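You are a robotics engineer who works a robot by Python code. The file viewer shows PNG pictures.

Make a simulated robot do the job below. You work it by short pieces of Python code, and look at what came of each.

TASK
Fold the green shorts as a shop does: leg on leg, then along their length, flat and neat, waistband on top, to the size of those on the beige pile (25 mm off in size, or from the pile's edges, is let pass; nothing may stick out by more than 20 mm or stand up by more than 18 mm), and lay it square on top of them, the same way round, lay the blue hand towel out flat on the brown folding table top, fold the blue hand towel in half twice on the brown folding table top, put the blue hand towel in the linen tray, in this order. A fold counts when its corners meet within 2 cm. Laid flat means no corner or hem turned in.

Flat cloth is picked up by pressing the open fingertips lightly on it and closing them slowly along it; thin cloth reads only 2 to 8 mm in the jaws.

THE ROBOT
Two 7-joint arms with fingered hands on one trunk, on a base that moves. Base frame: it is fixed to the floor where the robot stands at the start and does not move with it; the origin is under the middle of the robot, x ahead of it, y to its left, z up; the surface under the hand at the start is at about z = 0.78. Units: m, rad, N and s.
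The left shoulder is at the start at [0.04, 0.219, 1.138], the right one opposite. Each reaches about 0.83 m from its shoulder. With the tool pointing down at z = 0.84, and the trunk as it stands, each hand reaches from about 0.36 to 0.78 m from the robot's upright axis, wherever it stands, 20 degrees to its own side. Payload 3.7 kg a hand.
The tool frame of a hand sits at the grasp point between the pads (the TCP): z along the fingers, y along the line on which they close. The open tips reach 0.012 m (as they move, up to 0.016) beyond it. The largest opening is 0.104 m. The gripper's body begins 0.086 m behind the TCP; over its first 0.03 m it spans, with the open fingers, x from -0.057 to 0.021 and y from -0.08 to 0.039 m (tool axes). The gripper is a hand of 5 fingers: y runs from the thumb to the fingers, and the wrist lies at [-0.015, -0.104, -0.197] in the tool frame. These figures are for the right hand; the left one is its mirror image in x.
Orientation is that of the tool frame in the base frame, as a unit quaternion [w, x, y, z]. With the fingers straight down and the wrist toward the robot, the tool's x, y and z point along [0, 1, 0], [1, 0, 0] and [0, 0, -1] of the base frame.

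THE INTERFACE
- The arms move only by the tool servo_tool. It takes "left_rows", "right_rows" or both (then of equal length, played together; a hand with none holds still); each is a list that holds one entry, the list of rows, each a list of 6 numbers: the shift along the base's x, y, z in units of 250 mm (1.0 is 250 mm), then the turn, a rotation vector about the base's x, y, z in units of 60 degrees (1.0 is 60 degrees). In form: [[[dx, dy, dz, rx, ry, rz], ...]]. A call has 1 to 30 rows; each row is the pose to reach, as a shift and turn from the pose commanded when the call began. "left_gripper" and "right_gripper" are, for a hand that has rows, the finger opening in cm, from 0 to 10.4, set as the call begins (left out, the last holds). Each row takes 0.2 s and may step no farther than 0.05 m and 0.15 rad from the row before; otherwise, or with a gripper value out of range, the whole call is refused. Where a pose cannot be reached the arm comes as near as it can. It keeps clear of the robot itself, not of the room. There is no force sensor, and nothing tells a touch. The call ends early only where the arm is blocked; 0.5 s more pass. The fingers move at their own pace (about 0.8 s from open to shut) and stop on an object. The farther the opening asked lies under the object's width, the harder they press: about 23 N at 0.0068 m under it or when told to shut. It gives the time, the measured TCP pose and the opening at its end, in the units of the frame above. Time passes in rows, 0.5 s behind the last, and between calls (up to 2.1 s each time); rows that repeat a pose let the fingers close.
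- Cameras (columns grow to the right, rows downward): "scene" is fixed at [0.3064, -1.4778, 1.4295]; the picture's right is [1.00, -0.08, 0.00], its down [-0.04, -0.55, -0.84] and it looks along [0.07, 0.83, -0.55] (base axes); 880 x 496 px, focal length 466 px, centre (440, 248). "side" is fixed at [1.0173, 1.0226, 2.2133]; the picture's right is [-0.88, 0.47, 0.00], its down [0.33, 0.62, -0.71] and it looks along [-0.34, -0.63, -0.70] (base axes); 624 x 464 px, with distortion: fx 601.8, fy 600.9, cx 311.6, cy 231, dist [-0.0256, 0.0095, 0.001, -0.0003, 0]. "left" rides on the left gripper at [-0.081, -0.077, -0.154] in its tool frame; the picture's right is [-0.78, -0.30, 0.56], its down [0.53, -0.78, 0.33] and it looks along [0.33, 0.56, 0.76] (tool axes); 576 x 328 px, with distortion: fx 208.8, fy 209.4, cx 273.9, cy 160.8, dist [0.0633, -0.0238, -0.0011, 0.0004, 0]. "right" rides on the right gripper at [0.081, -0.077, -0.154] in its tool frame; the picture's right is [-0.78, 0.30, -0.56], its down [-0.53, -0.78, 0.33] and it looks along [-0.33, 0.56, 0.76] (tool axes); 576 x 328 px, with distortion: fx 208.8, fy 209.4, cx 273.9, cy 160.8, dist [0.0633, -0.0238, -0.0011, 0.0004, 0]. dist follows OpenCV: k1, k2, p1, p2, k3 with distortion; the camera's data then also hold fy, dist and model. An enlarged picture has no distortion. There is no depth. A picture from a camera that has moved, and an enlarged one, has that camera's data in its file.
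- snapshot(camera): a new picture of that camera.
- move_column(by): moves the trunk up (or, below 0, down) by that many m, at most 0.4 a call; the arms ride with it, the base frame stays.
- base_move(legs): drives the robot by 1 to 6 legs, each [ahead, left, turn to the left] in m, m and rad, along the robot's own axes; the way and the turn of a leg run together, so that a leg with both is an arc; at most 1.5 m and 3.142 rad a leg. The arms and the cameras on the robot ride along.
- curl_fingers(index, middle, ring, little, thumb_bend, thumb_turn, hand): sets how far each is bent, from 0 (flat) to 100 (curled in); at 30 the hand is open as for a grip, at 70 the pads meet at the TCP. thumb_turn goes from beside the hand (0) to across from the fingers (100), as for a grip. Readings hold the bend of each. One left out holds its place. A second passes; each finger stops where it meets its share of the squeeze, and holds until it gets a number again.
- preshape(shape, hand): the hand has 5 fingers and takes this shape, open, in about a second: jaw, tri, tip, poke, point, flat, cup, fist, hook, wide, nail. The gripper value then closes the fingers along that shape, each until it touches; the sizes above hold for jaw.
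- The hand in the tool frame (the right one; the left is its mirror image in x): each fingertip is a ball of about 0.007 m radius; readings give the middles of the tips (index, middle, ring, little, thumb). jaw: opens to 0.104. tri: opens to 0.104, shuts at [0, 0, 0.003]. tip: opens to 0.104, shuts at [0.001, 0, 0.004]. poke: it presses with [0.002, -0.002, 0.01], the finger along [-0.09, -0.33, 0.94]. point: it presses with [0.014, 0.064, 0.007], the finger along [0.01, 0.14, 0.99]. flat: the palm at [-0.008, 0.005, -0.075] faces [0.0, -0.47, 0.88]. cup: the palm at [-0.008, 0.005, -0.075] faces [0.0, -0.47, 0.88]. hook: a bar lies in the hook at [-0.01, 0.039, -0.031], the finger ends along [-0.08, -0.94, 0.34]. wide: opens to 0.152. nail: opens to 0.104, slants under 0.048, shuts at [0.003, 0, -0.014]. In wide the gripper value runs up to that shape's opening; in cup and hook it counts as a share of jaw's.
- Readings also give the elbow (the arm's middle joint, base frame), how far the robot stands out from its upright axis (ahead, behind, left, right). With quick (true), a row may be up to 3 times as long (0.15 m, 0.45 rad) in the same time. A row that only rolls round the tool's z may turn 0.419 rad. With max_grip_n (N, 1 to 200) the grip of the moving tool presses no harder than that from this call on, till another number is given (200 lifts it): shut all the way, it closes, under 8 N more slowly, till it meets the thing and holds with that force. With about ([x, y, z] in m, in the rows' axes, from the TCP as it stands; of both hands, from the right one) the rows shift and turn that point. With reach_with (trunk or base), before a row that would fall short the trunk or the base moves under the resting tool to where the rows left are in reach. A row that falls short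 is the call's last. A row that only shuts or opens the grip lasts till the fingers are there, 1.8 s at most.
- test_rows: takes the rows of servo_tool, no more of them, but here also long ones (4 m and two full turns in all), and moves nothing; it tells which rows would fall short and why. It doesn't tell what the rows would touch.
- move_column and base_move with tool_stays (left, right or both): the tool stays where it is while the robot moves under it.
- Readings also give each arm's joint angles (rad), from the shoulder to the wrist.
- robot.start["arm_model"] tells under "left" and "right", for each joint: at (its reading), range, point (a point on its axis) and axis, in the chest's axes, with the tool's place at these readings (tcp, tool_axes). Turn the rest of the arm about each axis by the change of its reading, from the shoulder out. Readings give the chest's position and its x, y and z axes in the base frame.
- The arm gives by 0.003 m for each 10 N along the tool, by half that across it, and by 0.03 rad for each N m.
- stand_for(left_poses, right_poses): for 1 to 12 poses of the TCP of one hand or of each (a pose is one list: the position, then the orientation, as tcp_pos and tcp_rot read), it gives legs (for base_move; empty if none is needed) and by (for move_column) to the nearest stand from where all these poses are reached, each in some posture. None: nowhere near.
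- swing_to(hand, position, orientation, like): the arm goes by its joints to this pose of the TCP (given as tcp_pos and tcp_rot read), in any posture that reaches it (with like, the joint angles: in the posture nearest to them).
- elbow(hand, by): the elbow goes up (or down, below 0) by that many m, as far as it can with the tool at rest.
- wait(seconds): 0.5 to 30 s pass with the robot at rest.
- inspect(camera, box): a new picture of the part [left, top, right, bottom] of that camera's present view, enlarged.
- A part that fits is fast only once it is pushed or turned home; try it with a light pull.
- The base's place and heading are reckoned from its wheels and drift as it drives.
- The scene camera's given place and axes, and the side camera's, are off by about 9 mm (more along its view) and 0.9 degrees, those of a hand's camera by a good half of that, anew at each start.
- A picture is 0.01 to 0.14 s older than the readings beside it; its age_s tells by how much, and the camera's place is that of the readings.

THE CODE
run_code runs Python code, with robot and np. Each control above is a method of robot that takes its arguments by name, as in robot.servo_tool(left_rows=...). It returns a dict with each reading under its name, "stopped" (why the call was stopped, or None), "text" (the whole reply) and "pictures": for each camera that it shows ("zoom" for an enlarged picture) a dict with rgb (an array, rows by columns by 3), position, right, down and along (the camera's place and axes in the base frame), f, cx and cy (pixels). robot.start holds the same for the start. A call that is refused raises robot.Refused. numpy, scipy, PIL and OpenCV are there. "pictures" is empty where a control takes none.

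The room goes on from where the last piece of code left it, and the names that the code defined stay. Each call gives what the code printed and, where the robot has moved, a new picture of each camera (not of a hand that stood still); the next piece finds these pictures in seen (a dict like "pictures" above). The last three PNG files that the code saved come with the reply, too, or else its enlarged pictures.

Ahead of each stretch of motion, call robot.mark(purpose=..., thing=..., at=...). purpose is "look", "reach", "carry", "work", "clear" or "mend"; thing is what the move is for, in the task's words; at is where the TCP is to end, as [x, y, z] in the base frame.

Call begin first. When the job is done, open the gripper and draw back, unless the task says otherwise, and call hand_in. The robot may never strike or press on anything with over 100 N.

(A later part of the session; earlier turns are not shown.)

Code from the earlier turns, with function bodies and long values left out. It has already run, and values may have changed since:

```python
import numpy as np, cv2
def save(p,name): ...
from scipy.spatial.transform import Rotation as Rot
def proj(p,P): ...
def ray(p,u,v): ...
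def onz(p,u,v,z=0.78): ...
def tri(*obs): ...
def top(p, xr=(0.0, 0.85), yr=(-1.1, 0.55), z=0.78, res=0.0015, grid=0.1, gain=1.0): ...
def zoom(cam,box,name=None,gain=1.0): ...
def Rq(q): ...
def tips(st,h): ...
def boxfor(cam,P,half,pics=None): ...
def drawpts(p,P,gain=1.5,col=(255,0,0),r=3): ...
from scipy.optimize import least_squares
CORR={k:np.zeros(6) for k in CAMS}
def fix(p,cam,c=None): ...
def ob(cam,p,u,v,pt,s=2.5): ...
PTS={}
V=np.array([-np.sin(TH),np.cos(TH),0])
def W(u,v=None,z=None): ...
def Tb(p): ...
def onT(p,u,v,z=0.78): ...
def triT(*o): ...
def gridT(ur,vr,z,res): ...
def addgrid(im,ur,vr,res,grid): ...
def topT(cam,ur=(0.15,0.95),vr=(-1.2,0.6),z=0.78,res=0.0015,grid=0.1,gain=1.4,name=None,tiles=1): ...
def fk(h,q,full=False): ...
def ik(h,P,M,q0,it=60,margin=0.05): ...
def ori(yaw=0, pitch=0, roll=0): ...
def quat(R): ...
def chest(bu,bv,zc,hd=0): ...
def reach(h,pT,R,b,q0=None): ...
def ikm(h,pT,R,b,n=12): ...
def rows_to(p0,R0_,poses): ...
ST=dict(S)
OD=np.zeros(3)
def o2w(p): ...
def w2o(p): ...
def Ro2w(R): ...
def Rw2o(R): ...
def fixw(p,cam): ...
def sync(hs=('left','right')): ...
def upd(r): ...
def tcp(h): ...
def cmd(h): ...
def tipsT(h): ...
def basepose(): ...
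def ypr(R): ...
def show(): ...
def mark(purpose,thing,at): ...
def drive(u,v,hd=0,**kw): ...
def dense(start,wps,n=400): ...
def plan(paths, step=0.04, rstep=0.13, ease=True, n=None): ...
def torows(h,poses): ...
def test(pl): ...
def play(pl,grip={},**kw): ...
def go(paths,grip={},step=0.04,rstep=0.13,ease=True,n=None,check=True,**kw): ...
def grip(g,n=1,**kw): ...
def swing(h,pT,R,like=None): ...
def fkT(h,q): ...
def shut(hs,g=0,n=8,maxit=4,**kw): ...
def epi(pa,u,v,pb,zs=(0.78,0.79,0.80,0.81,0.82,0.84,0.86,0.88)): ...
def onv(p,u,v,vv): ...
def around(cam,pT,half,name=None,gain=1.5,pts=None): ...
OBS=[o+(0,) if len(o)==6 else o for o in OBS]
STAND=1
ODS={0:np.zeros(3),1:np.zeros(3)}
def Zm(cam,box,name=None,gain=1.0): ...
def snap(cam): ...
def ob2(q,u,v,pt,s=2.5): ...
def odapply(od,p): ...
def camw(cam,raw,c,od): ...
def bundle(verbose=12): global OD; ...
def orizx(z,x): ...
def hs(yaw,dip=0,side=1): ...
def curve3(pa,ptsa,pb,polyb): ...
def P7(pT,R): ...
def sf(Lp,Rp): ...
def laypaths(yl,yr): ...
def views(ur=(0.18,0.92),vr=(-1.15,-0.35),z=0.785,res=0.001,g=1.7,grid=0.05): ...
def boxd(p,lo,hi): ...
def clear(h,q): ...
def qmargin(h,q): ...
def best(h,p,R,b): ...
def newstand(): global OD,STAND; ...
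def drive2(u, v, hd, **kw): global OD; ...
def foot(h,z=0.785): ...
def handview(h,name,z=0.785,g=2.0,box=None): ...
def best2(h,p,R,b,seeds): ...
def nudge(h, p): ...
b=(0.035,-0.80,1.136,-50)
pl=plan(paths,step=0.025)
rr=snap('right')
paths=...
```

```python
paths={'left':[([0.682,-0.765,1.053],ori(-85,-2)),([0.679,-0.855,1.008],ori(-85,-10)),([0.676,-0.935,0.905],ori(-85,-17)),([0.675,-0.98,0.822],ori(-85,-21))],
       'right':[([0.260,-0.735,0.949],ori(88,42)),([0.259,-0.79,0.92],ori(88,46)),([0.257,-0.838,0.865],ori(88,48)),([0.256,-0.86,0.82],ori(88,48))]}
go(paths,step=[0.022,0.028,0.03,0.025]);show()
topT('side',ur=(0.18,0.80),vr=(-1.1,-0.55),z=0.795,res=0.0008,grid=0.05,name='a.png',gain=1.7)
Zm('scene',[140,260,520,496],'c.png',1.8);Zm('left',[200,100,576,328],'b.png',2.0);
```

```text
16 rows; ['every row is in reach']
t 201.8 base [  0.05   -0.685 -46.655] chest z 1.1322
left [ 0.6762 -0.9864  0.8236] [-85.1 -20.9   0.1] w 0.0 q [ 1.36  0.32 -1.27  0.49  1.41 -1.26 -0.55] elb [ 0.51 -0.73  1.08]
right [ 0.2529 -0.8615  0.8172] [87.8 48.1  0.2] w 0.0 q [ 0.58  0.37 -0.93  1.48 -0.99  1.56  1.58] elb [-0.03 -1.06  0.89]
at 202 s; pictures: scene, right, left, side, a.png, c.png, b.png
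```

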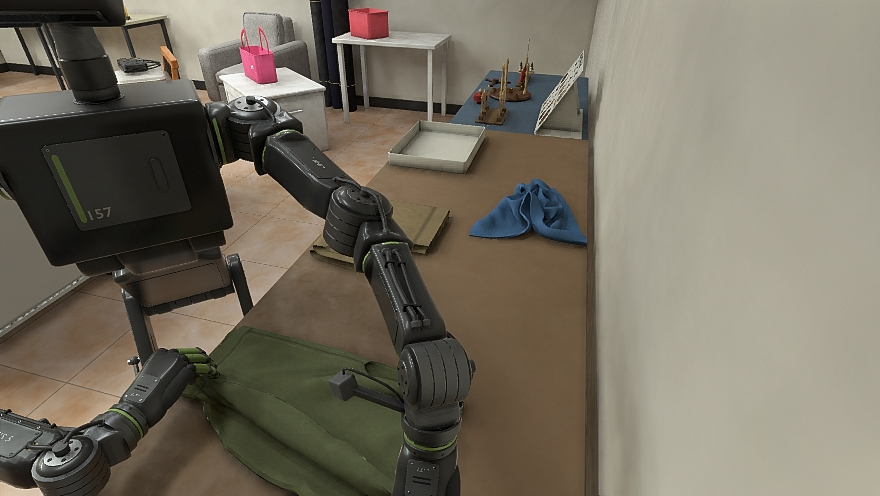

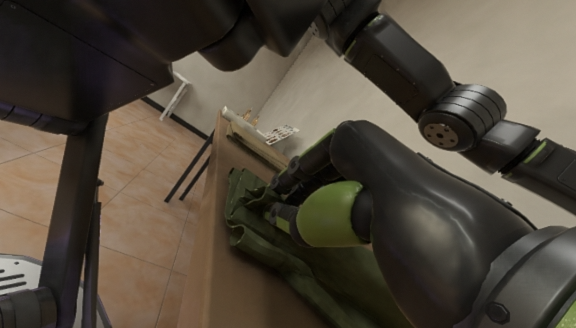

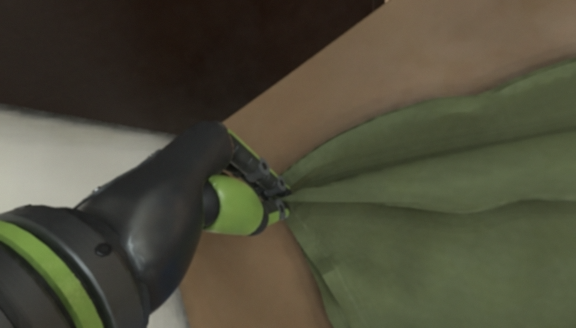

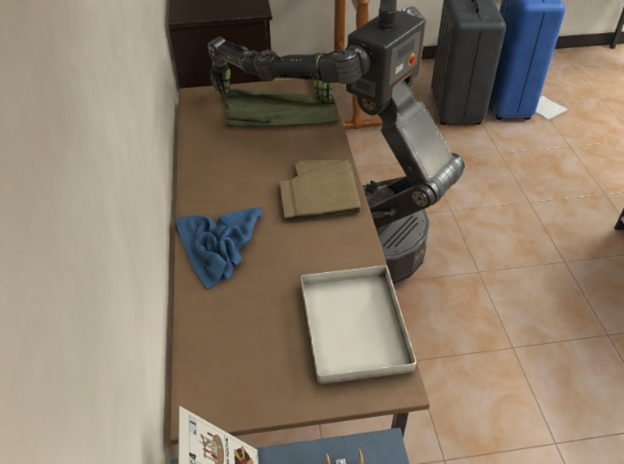

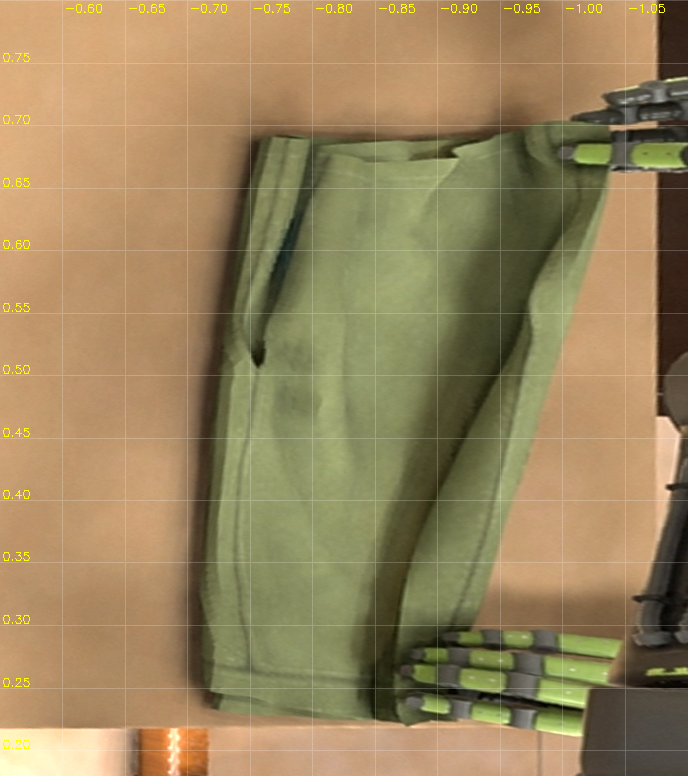

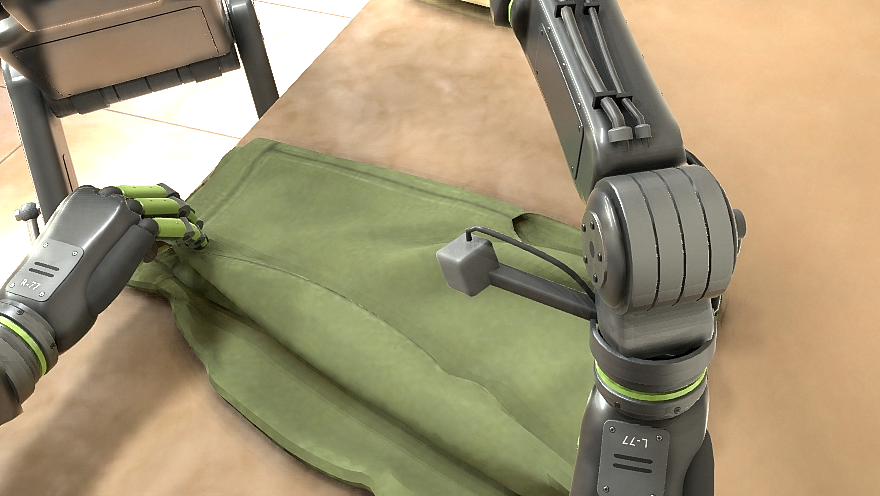

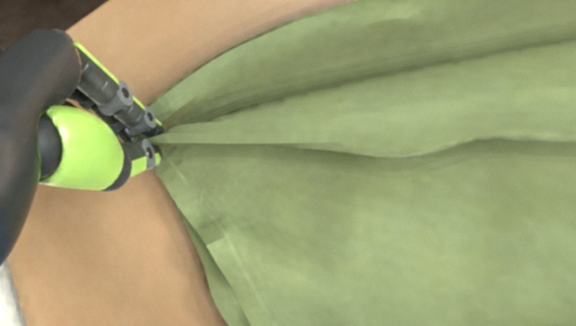

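```python
l0=np.array([0.674,-0.985,0.808]);r0=np.array([0.257,-0.864,0.812])
p1={'left':[(l0,ori(-85,-18))],'right':[(r0,ori(88,48))]}
p2={'left':[(l0+[0,-0.03,0.004],ori(-85,-6)),(l0+[0,-0.06,0.025],ori(-85,4)),(l0+[-0.03,-0.05,0.10],ori(-85,8))],
    'right':[(r0+[0,-0.025,0.002],ori(88,44)),(r0+[0,-0.055,0.02],ori(88,38)),(r0+[0,-0.075,0.09],ori(88,25))]}
if test(plan({h:p1[h]+p2[h] for h in p1})):
    go(p1,step=0.01,check=False)
    mark('clear','green shorts',l0+[-0.03,-0.05,0.10])
    grip({'left':2.6,'right':2.6},n=2)
    go(p2,step=[0.014,0.018,0.03],rstep=0.1,check=False);show()
    topT('side',ur=(0.18,0.80),vr=(-1.1,-0.55),z=0.795,res=0.0008,grid=0.05,name='a.png',gain=1.7)
    Zm('scene',[140,260,520,496],'c.png',1.8);Zm('left',[200,100,576,328],'b.png',2.0);
```

```text
7 rows; ['every row is in reach']
t 207.9 base [  0.05   -0.685 -46.655] chest z 1.137
left [ 0.6432 -1.0405  0.9071] [-85.1   8.    0.1] w 0.0259 q [ 1.28  0.62 -1.16  1.14  1.44 -0.91 -0.27] elb [ 0.54 -0.64  1.06]
right [ 0.2557 -0.9419  0.9023] [87.9 25.1 -0.3] w 0.0247 q [ 0.88  0.49 -0.91  1.68 -1.09  1.61  1.88] elb [-0.02 -1.12  0.96]
at 208 s; pictures: scene, right, left, side, a.png, c.png, b.png
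```

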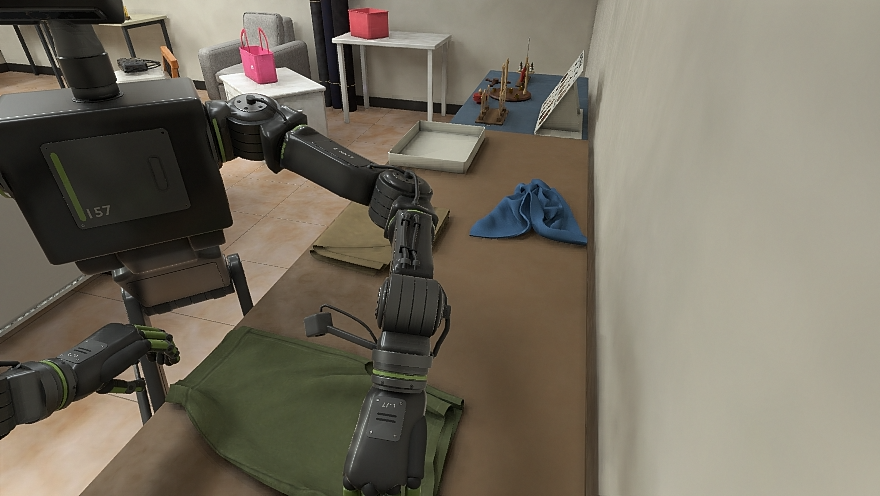

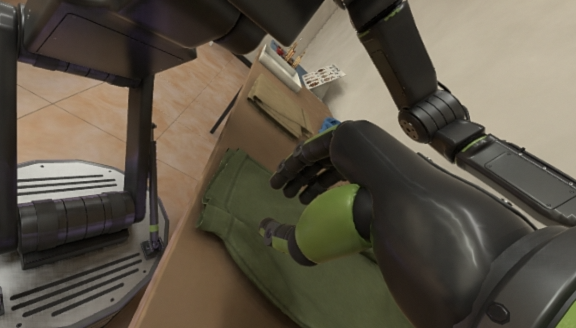

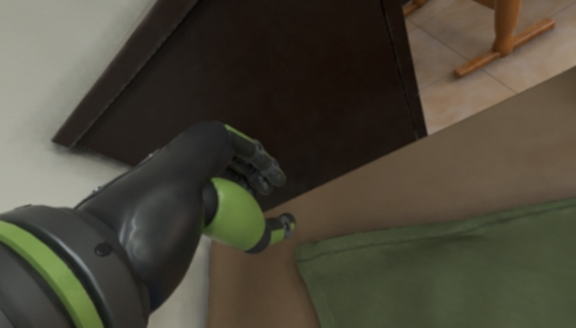

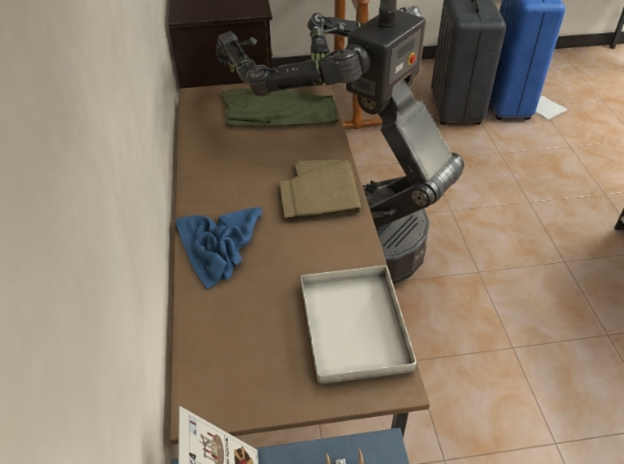

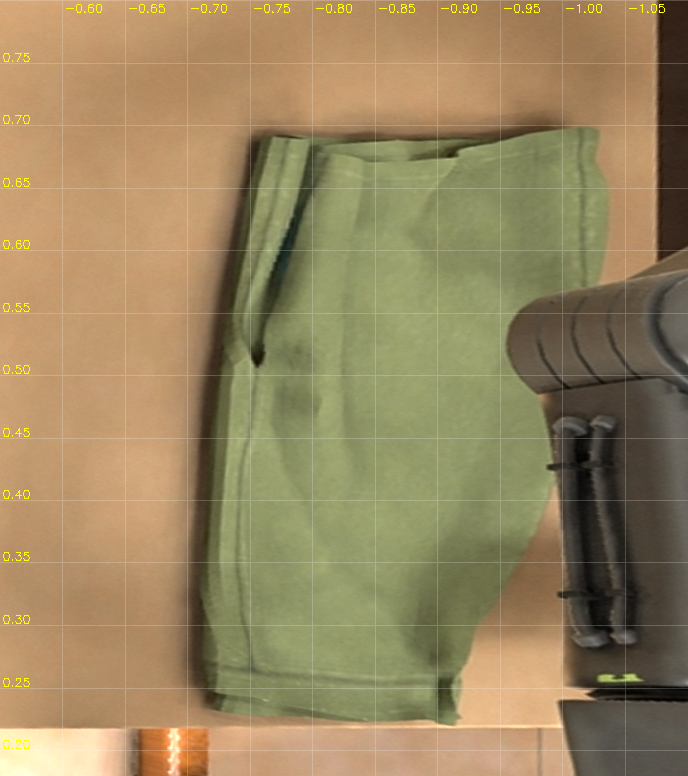

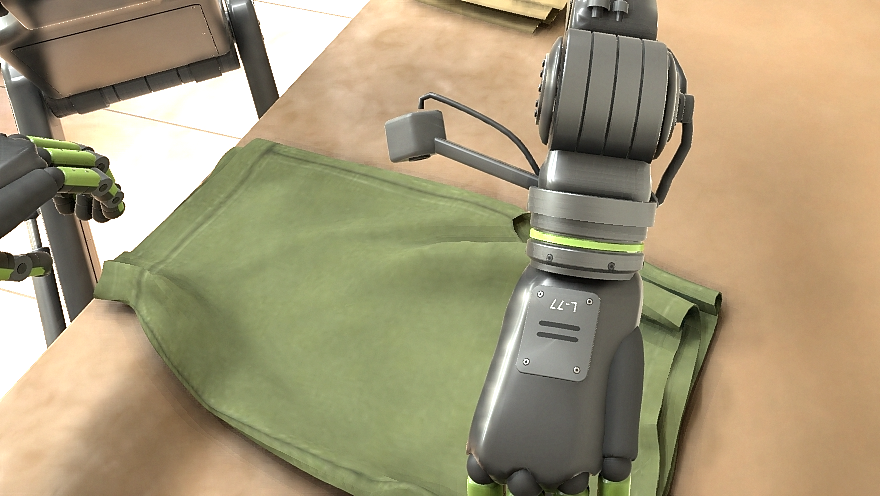

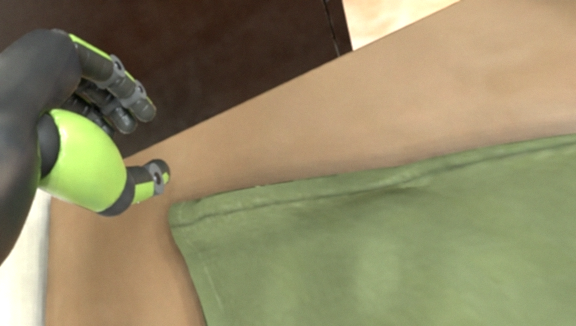

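```python
w1=Zm('scene',[400,370,490,470],'a.png',2.0);w2=Zm('side',[215,85,300,135],'b.png',1.9);w3=Zm('right',[180,135,300,255],'c.png',2.2)
```

```text
at 208 s; pictures: a.png, b.png, c.png
```

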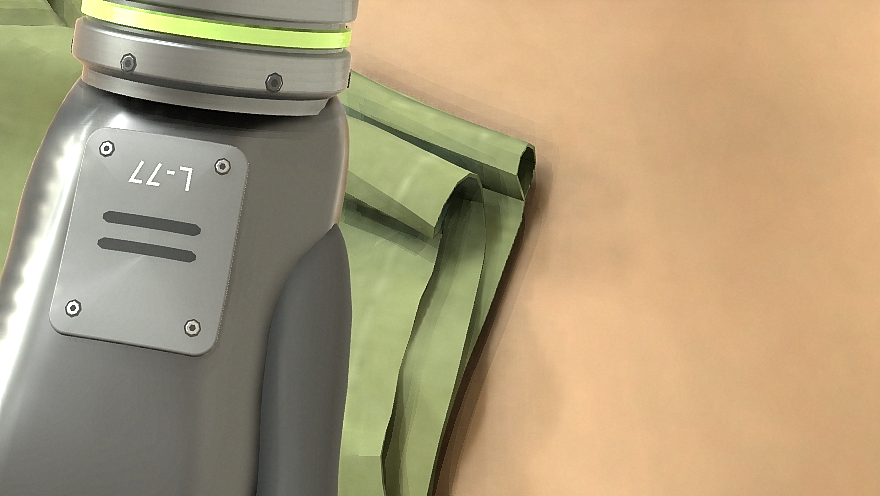

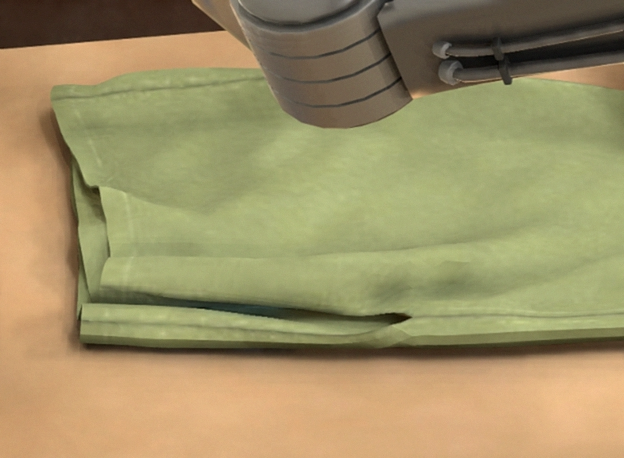

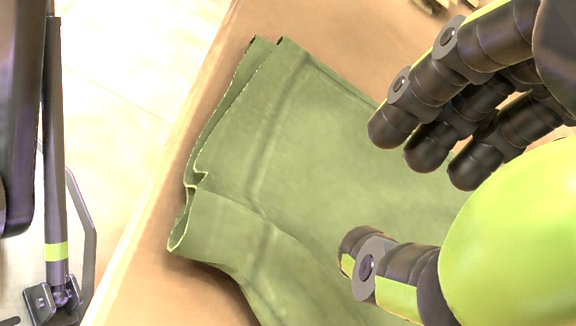

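```python
mark('reach','green shorts',[0.24,-0.88,0.80])
drive2(-0.13,-0.815,0);show()
bb=(*basepose()[:2],1.137,basepose()[2])
def oriv(yaw,pitch0,rot):
    # hand yawed and pitched, then tipped about the table's v axis (rot>0: fingers forward)
    return Rot.from_rotvec(-V*np.radians(rot))*ori(yaw,pitch0)
qt,e=reach('right',[0.24,-0.90,0.88],ori(25,25),bb,[0.3,0.7,-0.6,2.1,0.6,-1.1,0.4]);print(qt.round(2),e)
q0=np.array(ST['right_joint angles'])
for t in np.linspace(0,1,7): print(fkT('right',q0+(qt-q0)*t)[0].round(2))
pl=plan({'right':[([0.24,-0.90,0.88],ori(25,25))],'left':[([0.24,-0.73,0.88],ori(-25,25))]});test(pl)
views(ur=(0.18,0.80),vr=(-1.1,-0.55),z=0.795,res=0.0008)
TRw=tipsT('right');d3=around('scene',TRw,73,'c.png',pts=TRw);print(proj(d3,W(TRw)).round())
```

```text
t 210.5 base [-0.135 -0.81  -0.933] chest z 1.1361
left [ 0.5363 -0.6393  0.9075] [-39.5   7.9   0.1] w 0.0259 q [ 1.27  0.62 -1.16  1.14  1.44 -0.91 -0.27] elb [ 0.17 -0.43  1.07]
right [ 0.192  -0.848   0.9014] [ 1.338e+02  2.510e+01 -1.000e-01] w 0.0247 q [ 0.87  0.49 -0.91  1.68 -1.09  1.61  1.88] elb [ 0.13 -1.17  0.96]
[ 0.14  0.64 -0.63  2.46  0.13 -1.13  0.57] 0.015461499012127277
[ 0.19 -0.85  0.9 ]
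[ 0.19 -0.77  0.97]
[ 0.23 -0.75  1.03]
[ 0.28 -0.77  1.06]
[ 0.32 -0.81  1.03]
[ 0.32 -0.86  0.96]
[ 0.26 -0.9   0.87]
17 rows; ['left hand would fall short: row 16, 17 (row 16: joint 4 at its end (1 is at the shoulder); short by 0.007 m and 0.017 rad; the last pose is in reach with the trunk moved by 0.05 m; with reach_with the robot looks for a place from which the rows are in reach)', 'right hand would fall short: row 16, 17 (row 16: joint 4, 7 at its end (1 is at the shoulder); short by 0.003 m and 0.105 rad; the last pose is in reach with the trunk moved by 0.05 m; with reach_with the robot looks for a place from which the rows are in reach)']
[[355. 253.]
 [423. 237.]
 [486. 214.]
 [537. 168.]
 [404. 379.]]
at 211 s; pictures: scene, right, left, side, a.png, b.png, c.png
```

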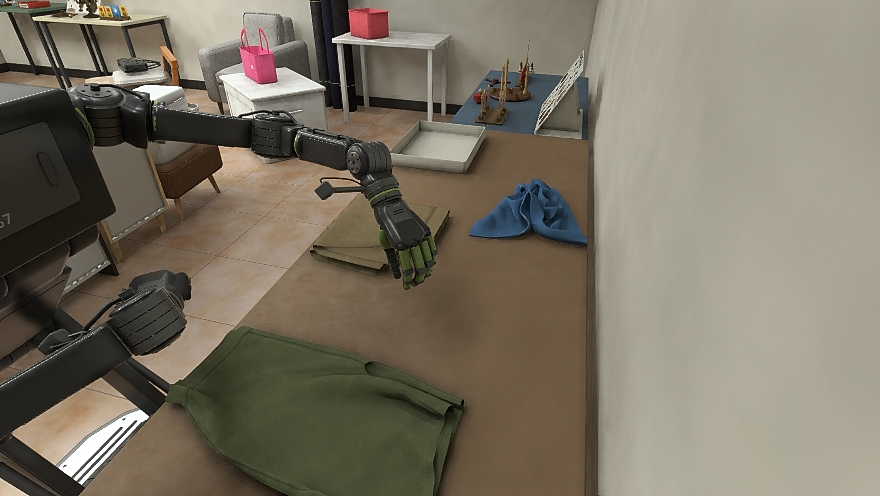

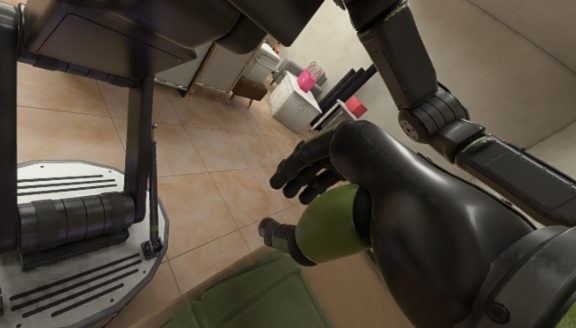

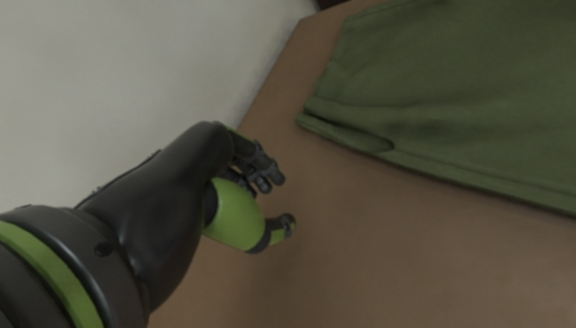

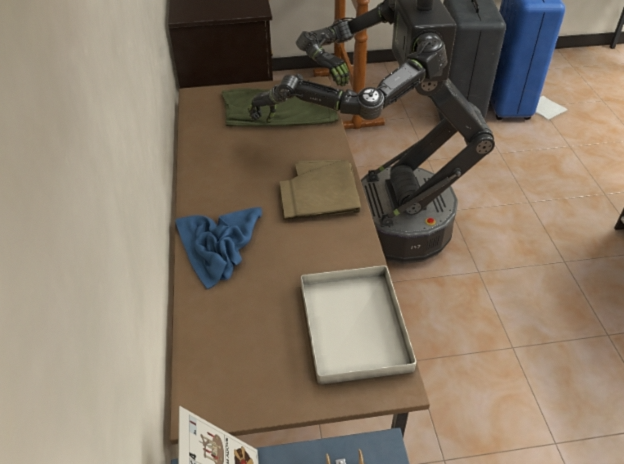

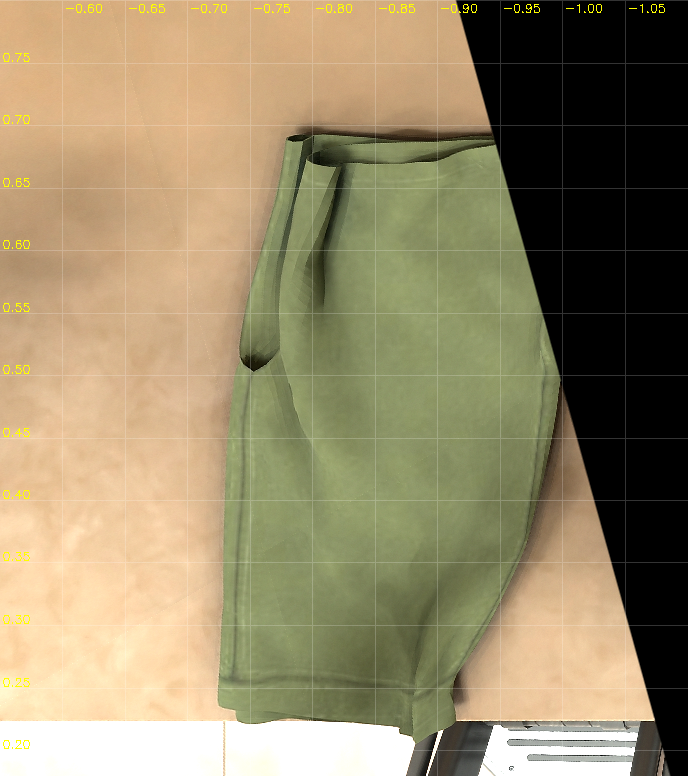

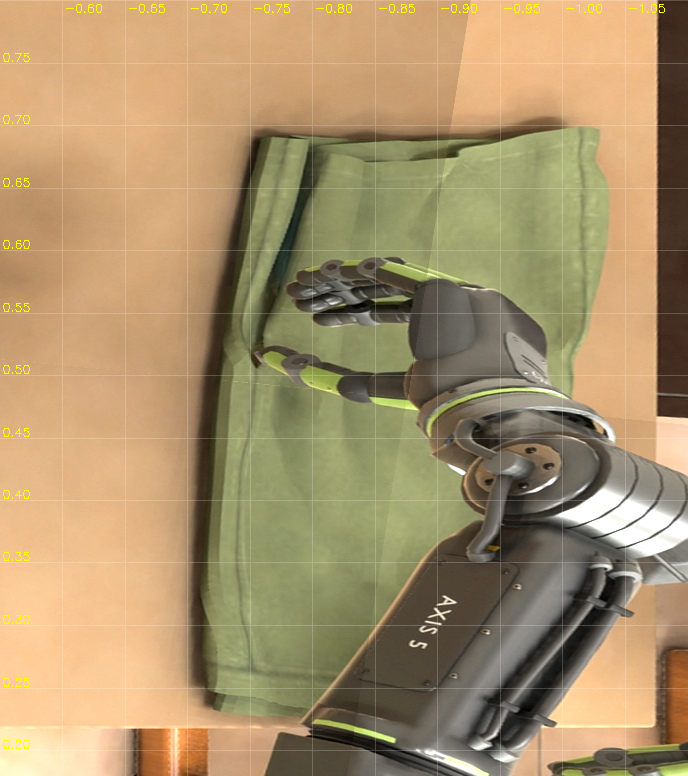

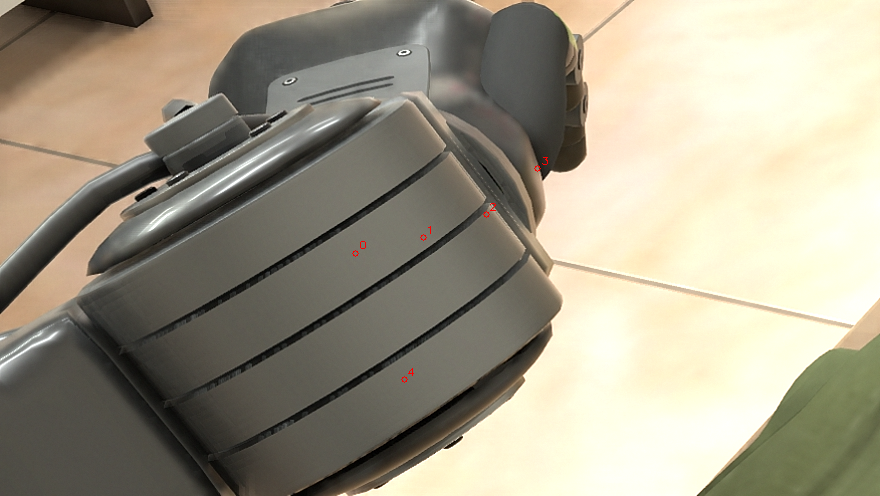

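```python
TLw=tipsT('left');TRw=tipsT('right')
d1=around('scene',TLw,73,'a.png',pts=TLw);d2=around('side',TLw,52,'b.png',pts=TLw);d3=around('side',TRw,52,'c.png',pts=TRw)
print(proj(d1,W(TLw)).round(),proj(d2,W(TLw)).round(),proj(d3,W(TRw)).round())
```

```text
[[397. 298.]
 [446. 275.]
 [491. 249.]
 [533. 197.]
 [345. 235.]] [[323. 217.]
 [309. 231.]
 [293. 238.]
 [278. 233.]
 [370. 247.]] [[341. 225.]
 [327. 236.]
 [311. 242.]
 [294. 235.]
 [292. 233.]]
at 211 s; pictures: a.png, b.png, c.png
```

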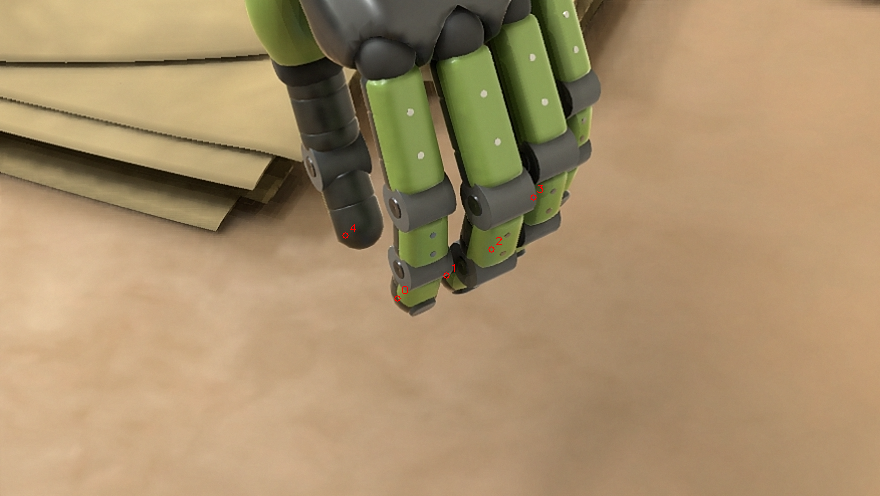

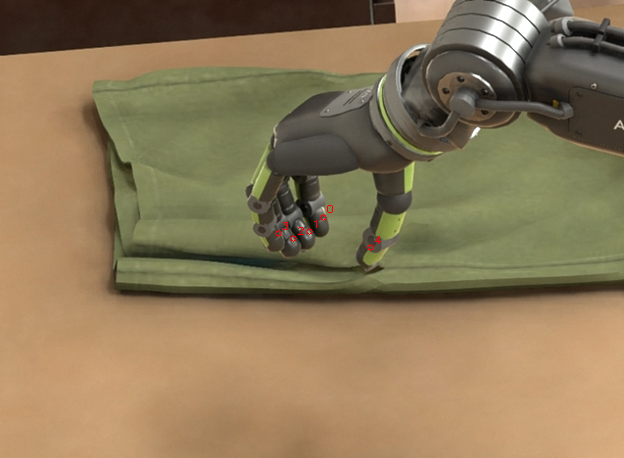

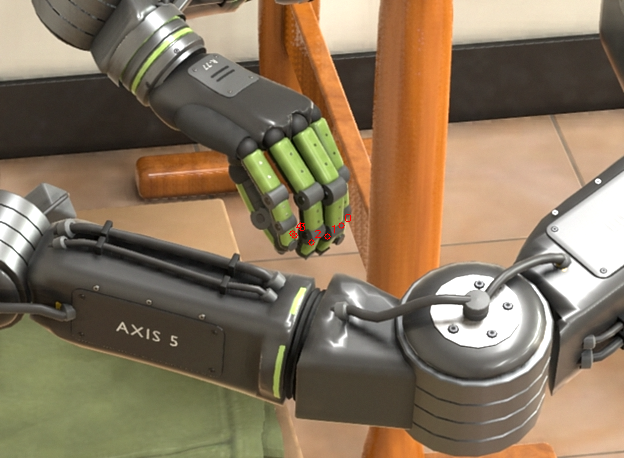

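```python
def fitOD():
    global OD
    ob=[o for o in OBS if o[6]==STAND];pr=ODS[STAND-1]
    def f(x):
        r=[]
        for o in ob:
            P=PTS[o[4]] if isinstance(o[4],str) else odapply(x,o[4])
            r+=list((proj(camw(o[0],o[1],CORR[o[0]],x),P)[0]-[o[2],o[3]])/o[5])
        return np.array(r+list((x-pr)/[0.02,0.02,0.008]))
    s=least_squares(f,ODS[STAND],loss='soft_l1',x_scale=0.01);ODS[STAND]=s.x;OD=s.x
    print('res',f(s.x)[:-3].round(1),'OD',OD.round(4),'base',np.round(basepose(),4))
TLo=tips(ST,'left');TRo=tips(ST,'right')
ob2(d1,359,225,TLo[4],4);ob2(d1,414,290,TLo[0],5);ob2(d1,463,268,TLo[1],6)
for uv,P in (((366,253),TLo[4]),((319,226),TLo[0]),((305,239),TLo[1]),((289,246),TLo[2])): ob2(d2,*uv,P,3)
ob2(d3,307,246,TRo[2],3);ob2(d3,287,239,TRo[3],3)
fitOD()
def tcp_for(R,tip,w): return np.array(tip,float)-Tb(R.apply([0,w/200+0.007,0.004]))
RLa,RRa=ori(-25,25),ori(25,25);RLb,RRb=ori(-22,52),ori(22,52)
aL=tcp_for(RLa,[0.266,-0.765,0.7925],8);aR=tcp_for(RRa,[0.266,-0.853,0.7925],8);print(aL,aR)
bb=(*basepose()[:2],1.137,basepose()[2])
for h,p,R in (('right',aR+[0.04,-0.03,0.09],RRa),('right',aR,RRa),('right',aR-[0.047,0,0],RRa),('right',[0.195,-0.868,0.786],RRb)):
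    q,e=reach(h,p,R,bb,[0.3,0.7,-0.6,2.1,0.6,-1.1,0.4]);print(q.round(2),round(e,4),round(clear(h,q),3))
test(plan({'left':[(aL+[0.04,0.03,0.09],RLa),(aL,RLa),(aL-[0.047,0,0],RLa),([0.195,-0.748,0.786],RLb)]}));
```

```text
res [ 0.6  0.1  0.1 -0.6 -0.1 -0.6  0.2 -0.  -0.1 -1.1 -0.1 -0.6  0.1 -0.5
 -0.2 -0.1  1.  -0.1] OD [0.0051 0.0192 0.0092] base [-0.1314 -0.8065 -0.6979]
[ 0.2258624  -0.74628353  0.77626217] [ 0.2258624  -0.87171647  0.77626217]
[ 0.13  0.66 -0.61  2.43  0.14 -1.09  0.57] 0.0001 0.079
[-0.15  0.54 -0.68  2.29 -0.19 -0.84  0.57] 0.0 0.032
[-0.31  0.56 -0.69  2.38 -0.34 -0.81  0.6 ] 0.0002 0.004
[-0.67  0.13 -0.31  2.13 -0.69  0.12  0.6 ] 0.0001 0.01
17 rows; ['every row is in reach']
at 211 s; pictures: scene, side
```

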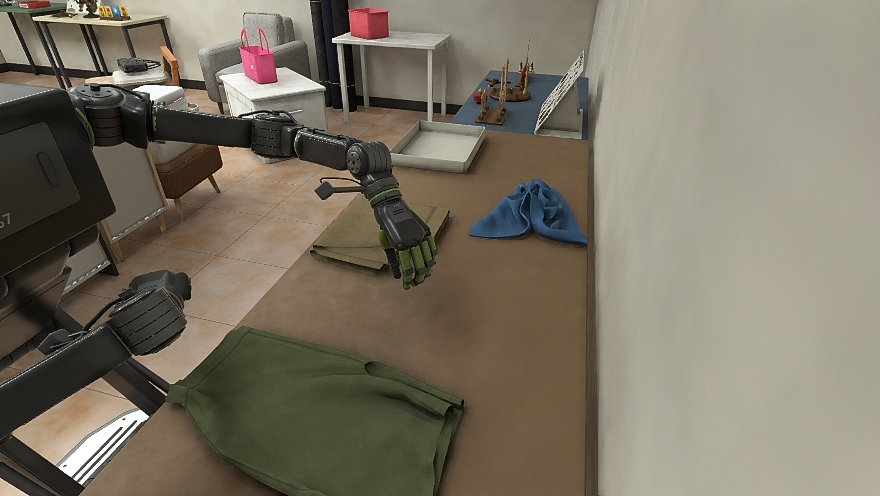

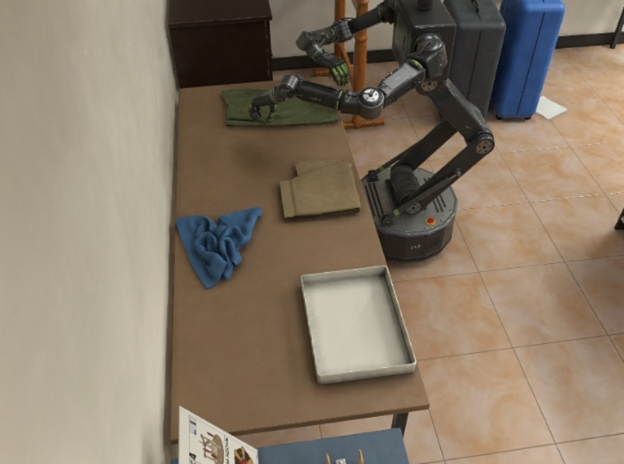

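```python
mark('reach','green shorts',aR)
swing('right',aR+[0.045,-0.03,0.09],RRa,like=[0.13,0.66,-0.61,2.43,0.14,-1.09,0.57])
paths={'left':[(aL+[0.045,0.03,0.085],RLa),(aL+[0.003,0,0.04],RLa),(aL+[0,0,0.012],RLa),(aL,RLa)],
       'right':[(aR+[0.035,-0.02,0.078],RRa),(aR+[0.003,0,0.04],RRa),(aR+[0,0,0.012],RRa),(aR,RRa)]}
go(paths,grip={'left':8,'right':8},step=[0.045,0.03,0.015,0.008]);show();print(tipsT('left').round(3),tipsT('right').round(3))
Zm('scene',[100,290,330,450],'a.png',1.9);Zm('left',[200,100,420,300],'b.png',2.2);Zm('right',[150,100,370,300],'c.png',2.2);
```

```text
15 rows; ['every row is in reach']
t 217.9 base [-0.131 -0.807 -0.698] chest z 1.1365
left [ 0.224  -0.7474  0.7773] [-25.   25.1   0. ] w 0.0811 q [ 0.34  0.82 -1.27  2.32 -0.43 -1.02  1.21] elb [-0.   -0.37  0.92]
right [ 0.2237 -0.8715  0.7756] [25.1 25.1 -0.1] w 0.0817 q [-0.12  0.56 -0.74  2.3  -0.25 -0.86  0.64] elb [-0.11 -1.19  0.86]
[[ 0.262 -0.771  0.794]
 [ 0.269 -0.756  0.794]
 [ 0.274 -0.74   0.797]
 [ 0.275 -0.725  0.811]
 [ 0.185 -0.73   0.754]] [[ 0.261 -0.848  0.792]
 [ 0.269 -0.862  0.792]
 [ 0.274 -0.878  0.795]
 [ 0.276 -0.895  0.808]
 [ 0.185 -0.89   0.754]]
at 218 s; pictures: scene, right, left, side, a.png, b.png, c.png
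```

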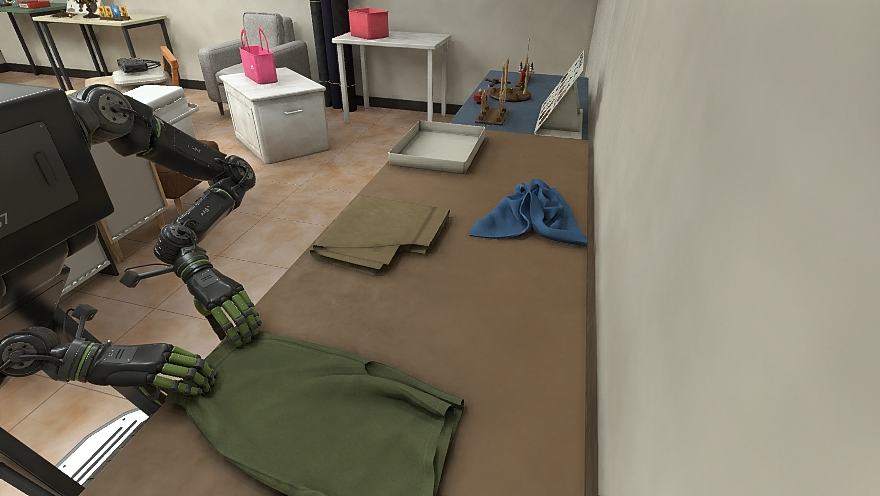

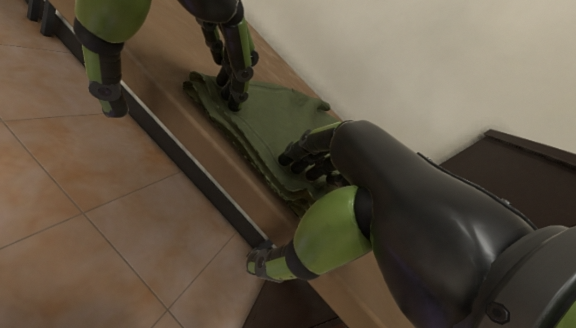

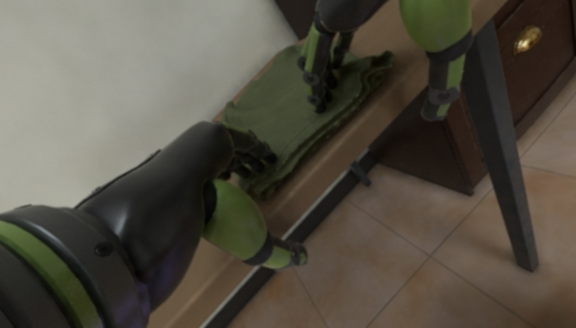

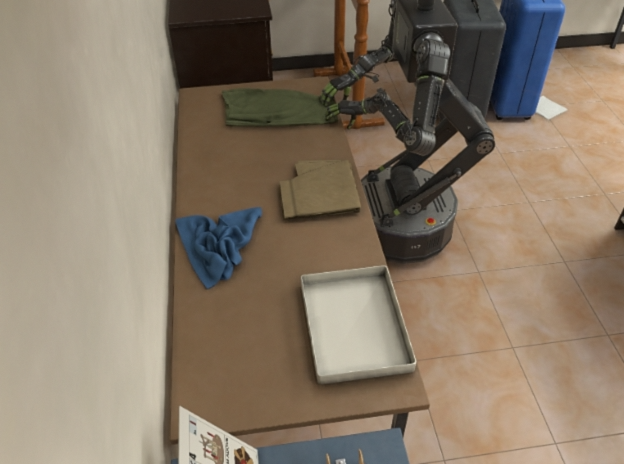

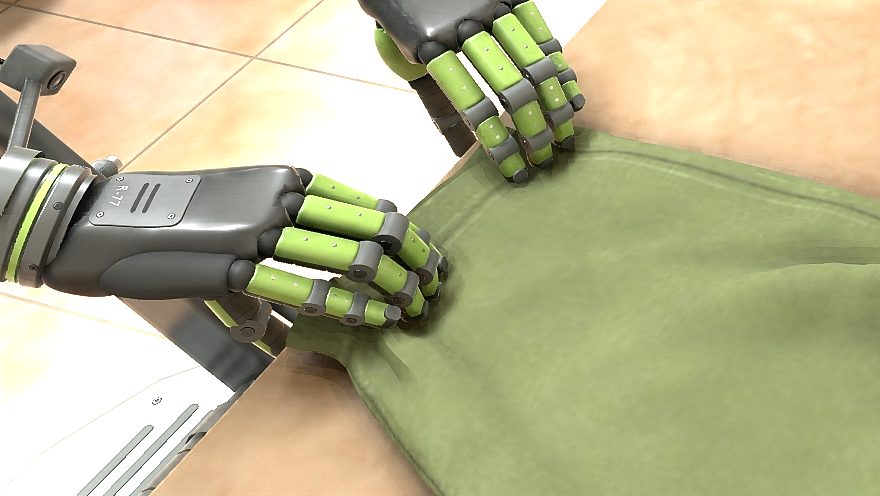

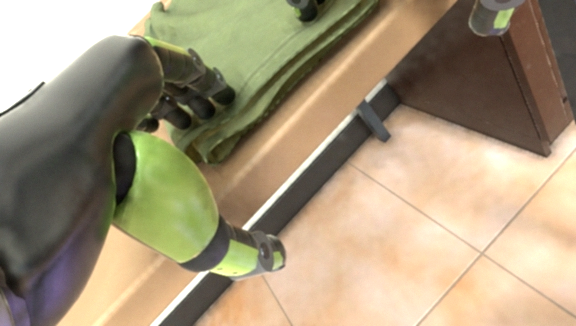

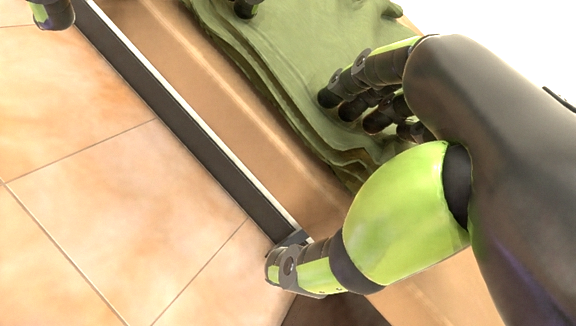

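```python
mark('work','green shorts',aR-[0.047,0,0])
dL=np.array([0,0,-0.0028]);dR=np.array([0,0,-0.0012])
go({'left':[(aL+dL,RLa),(aL+dL-[0.02,0,0],RLa)],'right':[(aR+dR,RRa),(aR+dR-[0.02,0,0],RRa)]},step=[0.003,0.008],ease=False);show();print(tipsT('left').round(3),tipsT('right').round(3))
topT('scene',ur=(0.15,0.80),vr=(-1.1,-0.55),z=0.795,res=0.0008,grid=0.05,name='a.png',gain=1.7);Zm('left',[200,100,420,300],'b.png',2.2);Zm('right',[150,100,370,300],'c.png',2.2);
```

```text
4 rows; ['every row is in reach']
t 219.1 base [-0.131 -0.807 -0.698] chest z 1.1364
left [ 0.2041 -0.7473  0.774 ] [-25.   25.5   0. ] w 0.0793 q [ 0.3   0.83 -1.3   2.35 -0.5  -1.05  1.23] elb [-0.01 -0.37  0.92]
right [ 0.2027 -0.8714  0.7764] [24.9 25.3  0.1] w 0.0796 q [-0.19  0.57 -0.74  2.34 -0.3  -0.85  0.65] elb [-0.13 -1.19  0.86]
[[ 0.241 -0.771  0.792]
 [ 0.249 -0.756  0.791]
 [ 0.255 -0.74   0.794]
 [ 0.255 -0.725  0.808]
 [ 0.166 -0.73   0.751]] [[ 0.241 -0.848  0.794]
 [ 0.247 -0.863  0.794]
 [ 0.253 -0.878  0.796]
 [ 0.255 -0.895  0.809]
 [ 0.164 -0.889  0.754]]
at 219 s; pictures: scene, right, left, side, a.png, b.png, c.png
```

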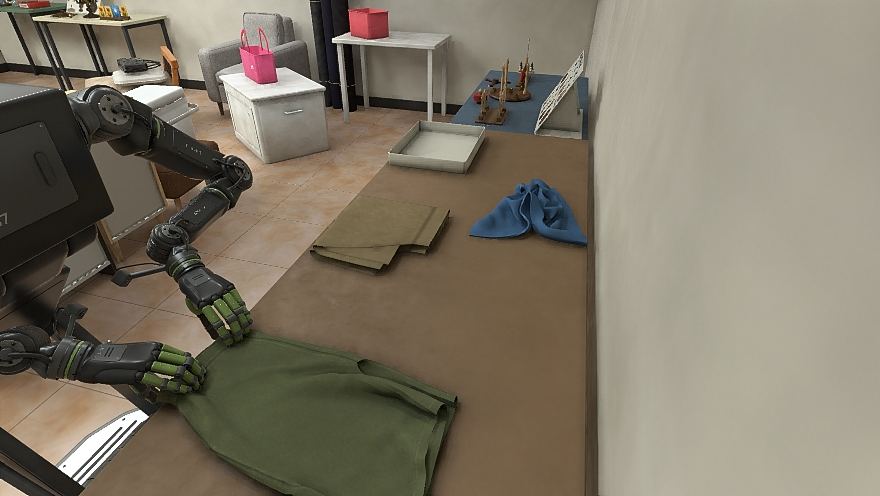

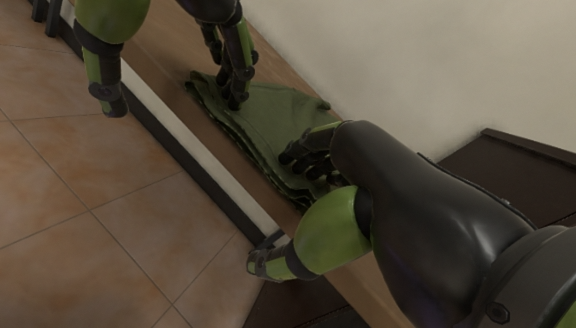

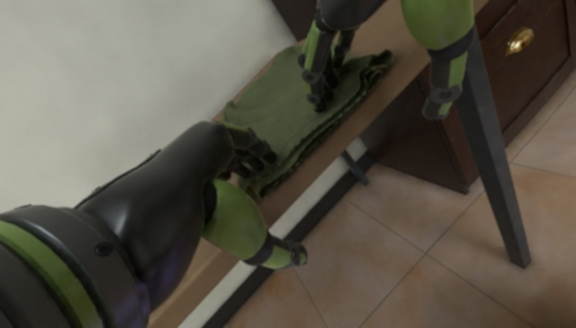

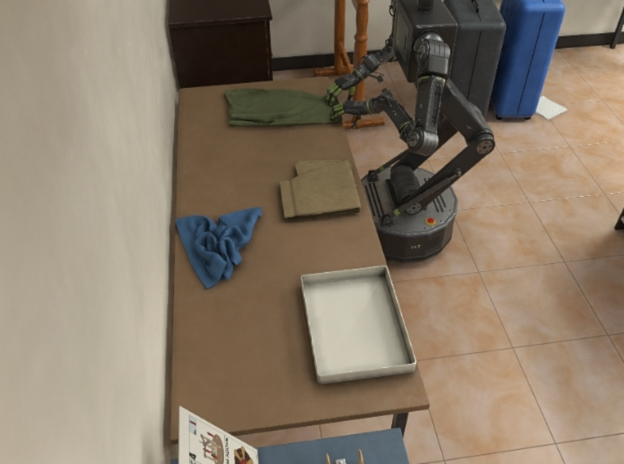

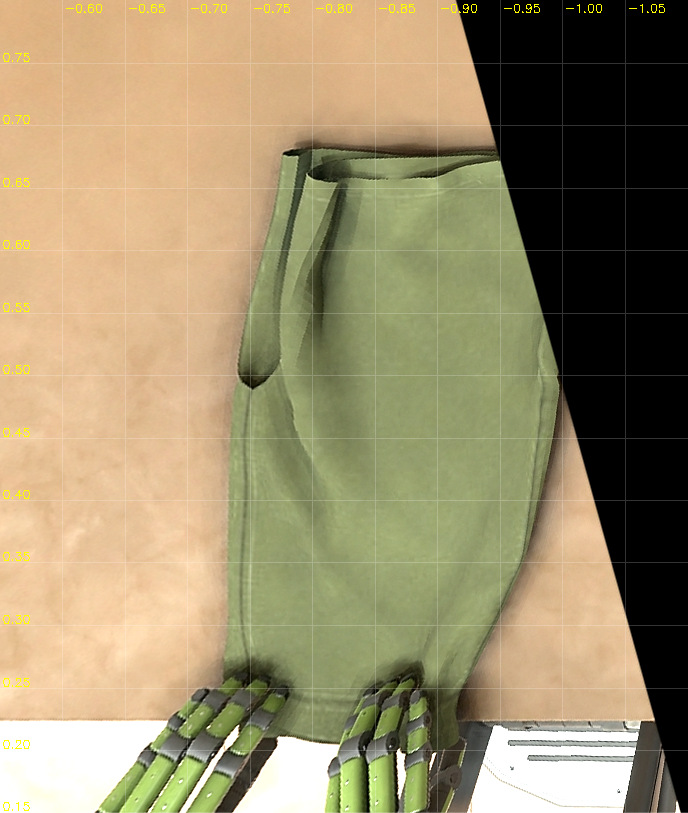

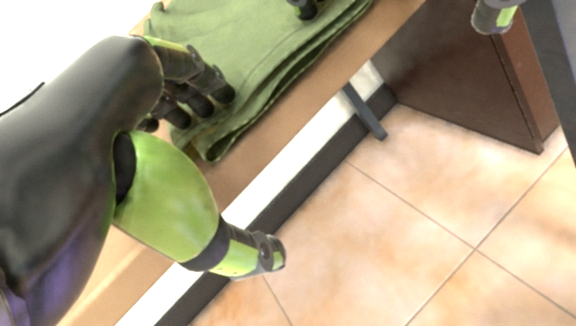

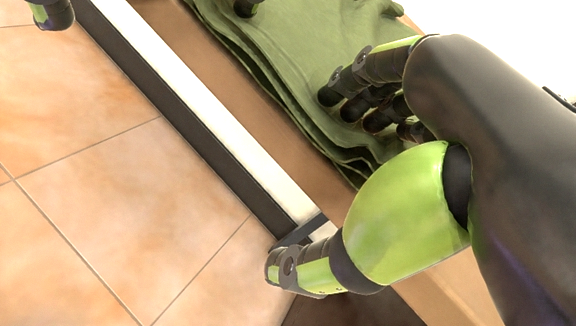

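```python
bL=np.array([0.198,-0.750,0.785]);bR=np.array([0.196,-0.870,0.785])
p1={'left':[(aL+dL-[0.047,0,0],RLa)],'right':[(aR+dR-[0.047,0,0],RRa)]}
p2={'left':[(aL+[-0.045,0,0.008],ori(-24,30)),(bL+[-0.008,0,0],RLb)],'right':[(aR+[-0.045,0,0.008],ori(24,30)),(bR+[-0.008,0,0],RRb)]}
if test(plan({h:p1[h]+p2[h] for h in p1},step=0.01)):
    go(p1,step=0.009,check=False)
    go(p2,step=[0.006,0.01],rstep=0.11,check=False)
    go({'left':[(bL,RLb)],'right':[(bR,RRb)]},grip={'left':4.2,'right':4.2},n=3,check=False)
    show();print(tipsT('left').round(3),tipsT('right').round(3))
    Zm('scene',[70,290,300,450],'a.png',1.9);Zm('left',[200,20,460,280],'b.png',2.2);Zm('right',[110,20,370,280],'c.png',2.2);
```

```text
9 rows; ['every row is in reach']
t 224.9 base [-0.131 -0.807 -0.698] chest z 1.1373
left [ 0.1974 -0.7515  0.7855] [-21.8  51.9  -0.2] w 0.0419 q [ 0.06  0.79 -1.32  2.13 -1.44 -0.98  1.8 ] elb [-0.07 -0.38  0.9 ]
right [ 0.1945 -0.8693  0.7843] [22.4 52.1 -0.4] w 0.0425 q [-0.7   0.03 -0.25  2.13 -1.1   0.2   0.94] elb [-0.28 -1.03  0.88]
[[ 0.214 -0.764  0.805]
 [ 0.22  -0.749  0.805]
 [ 0.225 -0.732  0.808]
 [ 0.223 -0.716  0.817]
 [ 0.182 -0.746  0.761]] [[ 0.21  -0.856  0.803]
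 [ 0.217 -0.872  0.804]
 [ 0.221 -0.888  0.806]
 [ 0.219 -0.904  0.816]
 [ 0.181 -0.875  0.76 ]]
at 225 s; pictures: scene, right, left, side, a.png, b.png, c.png
```

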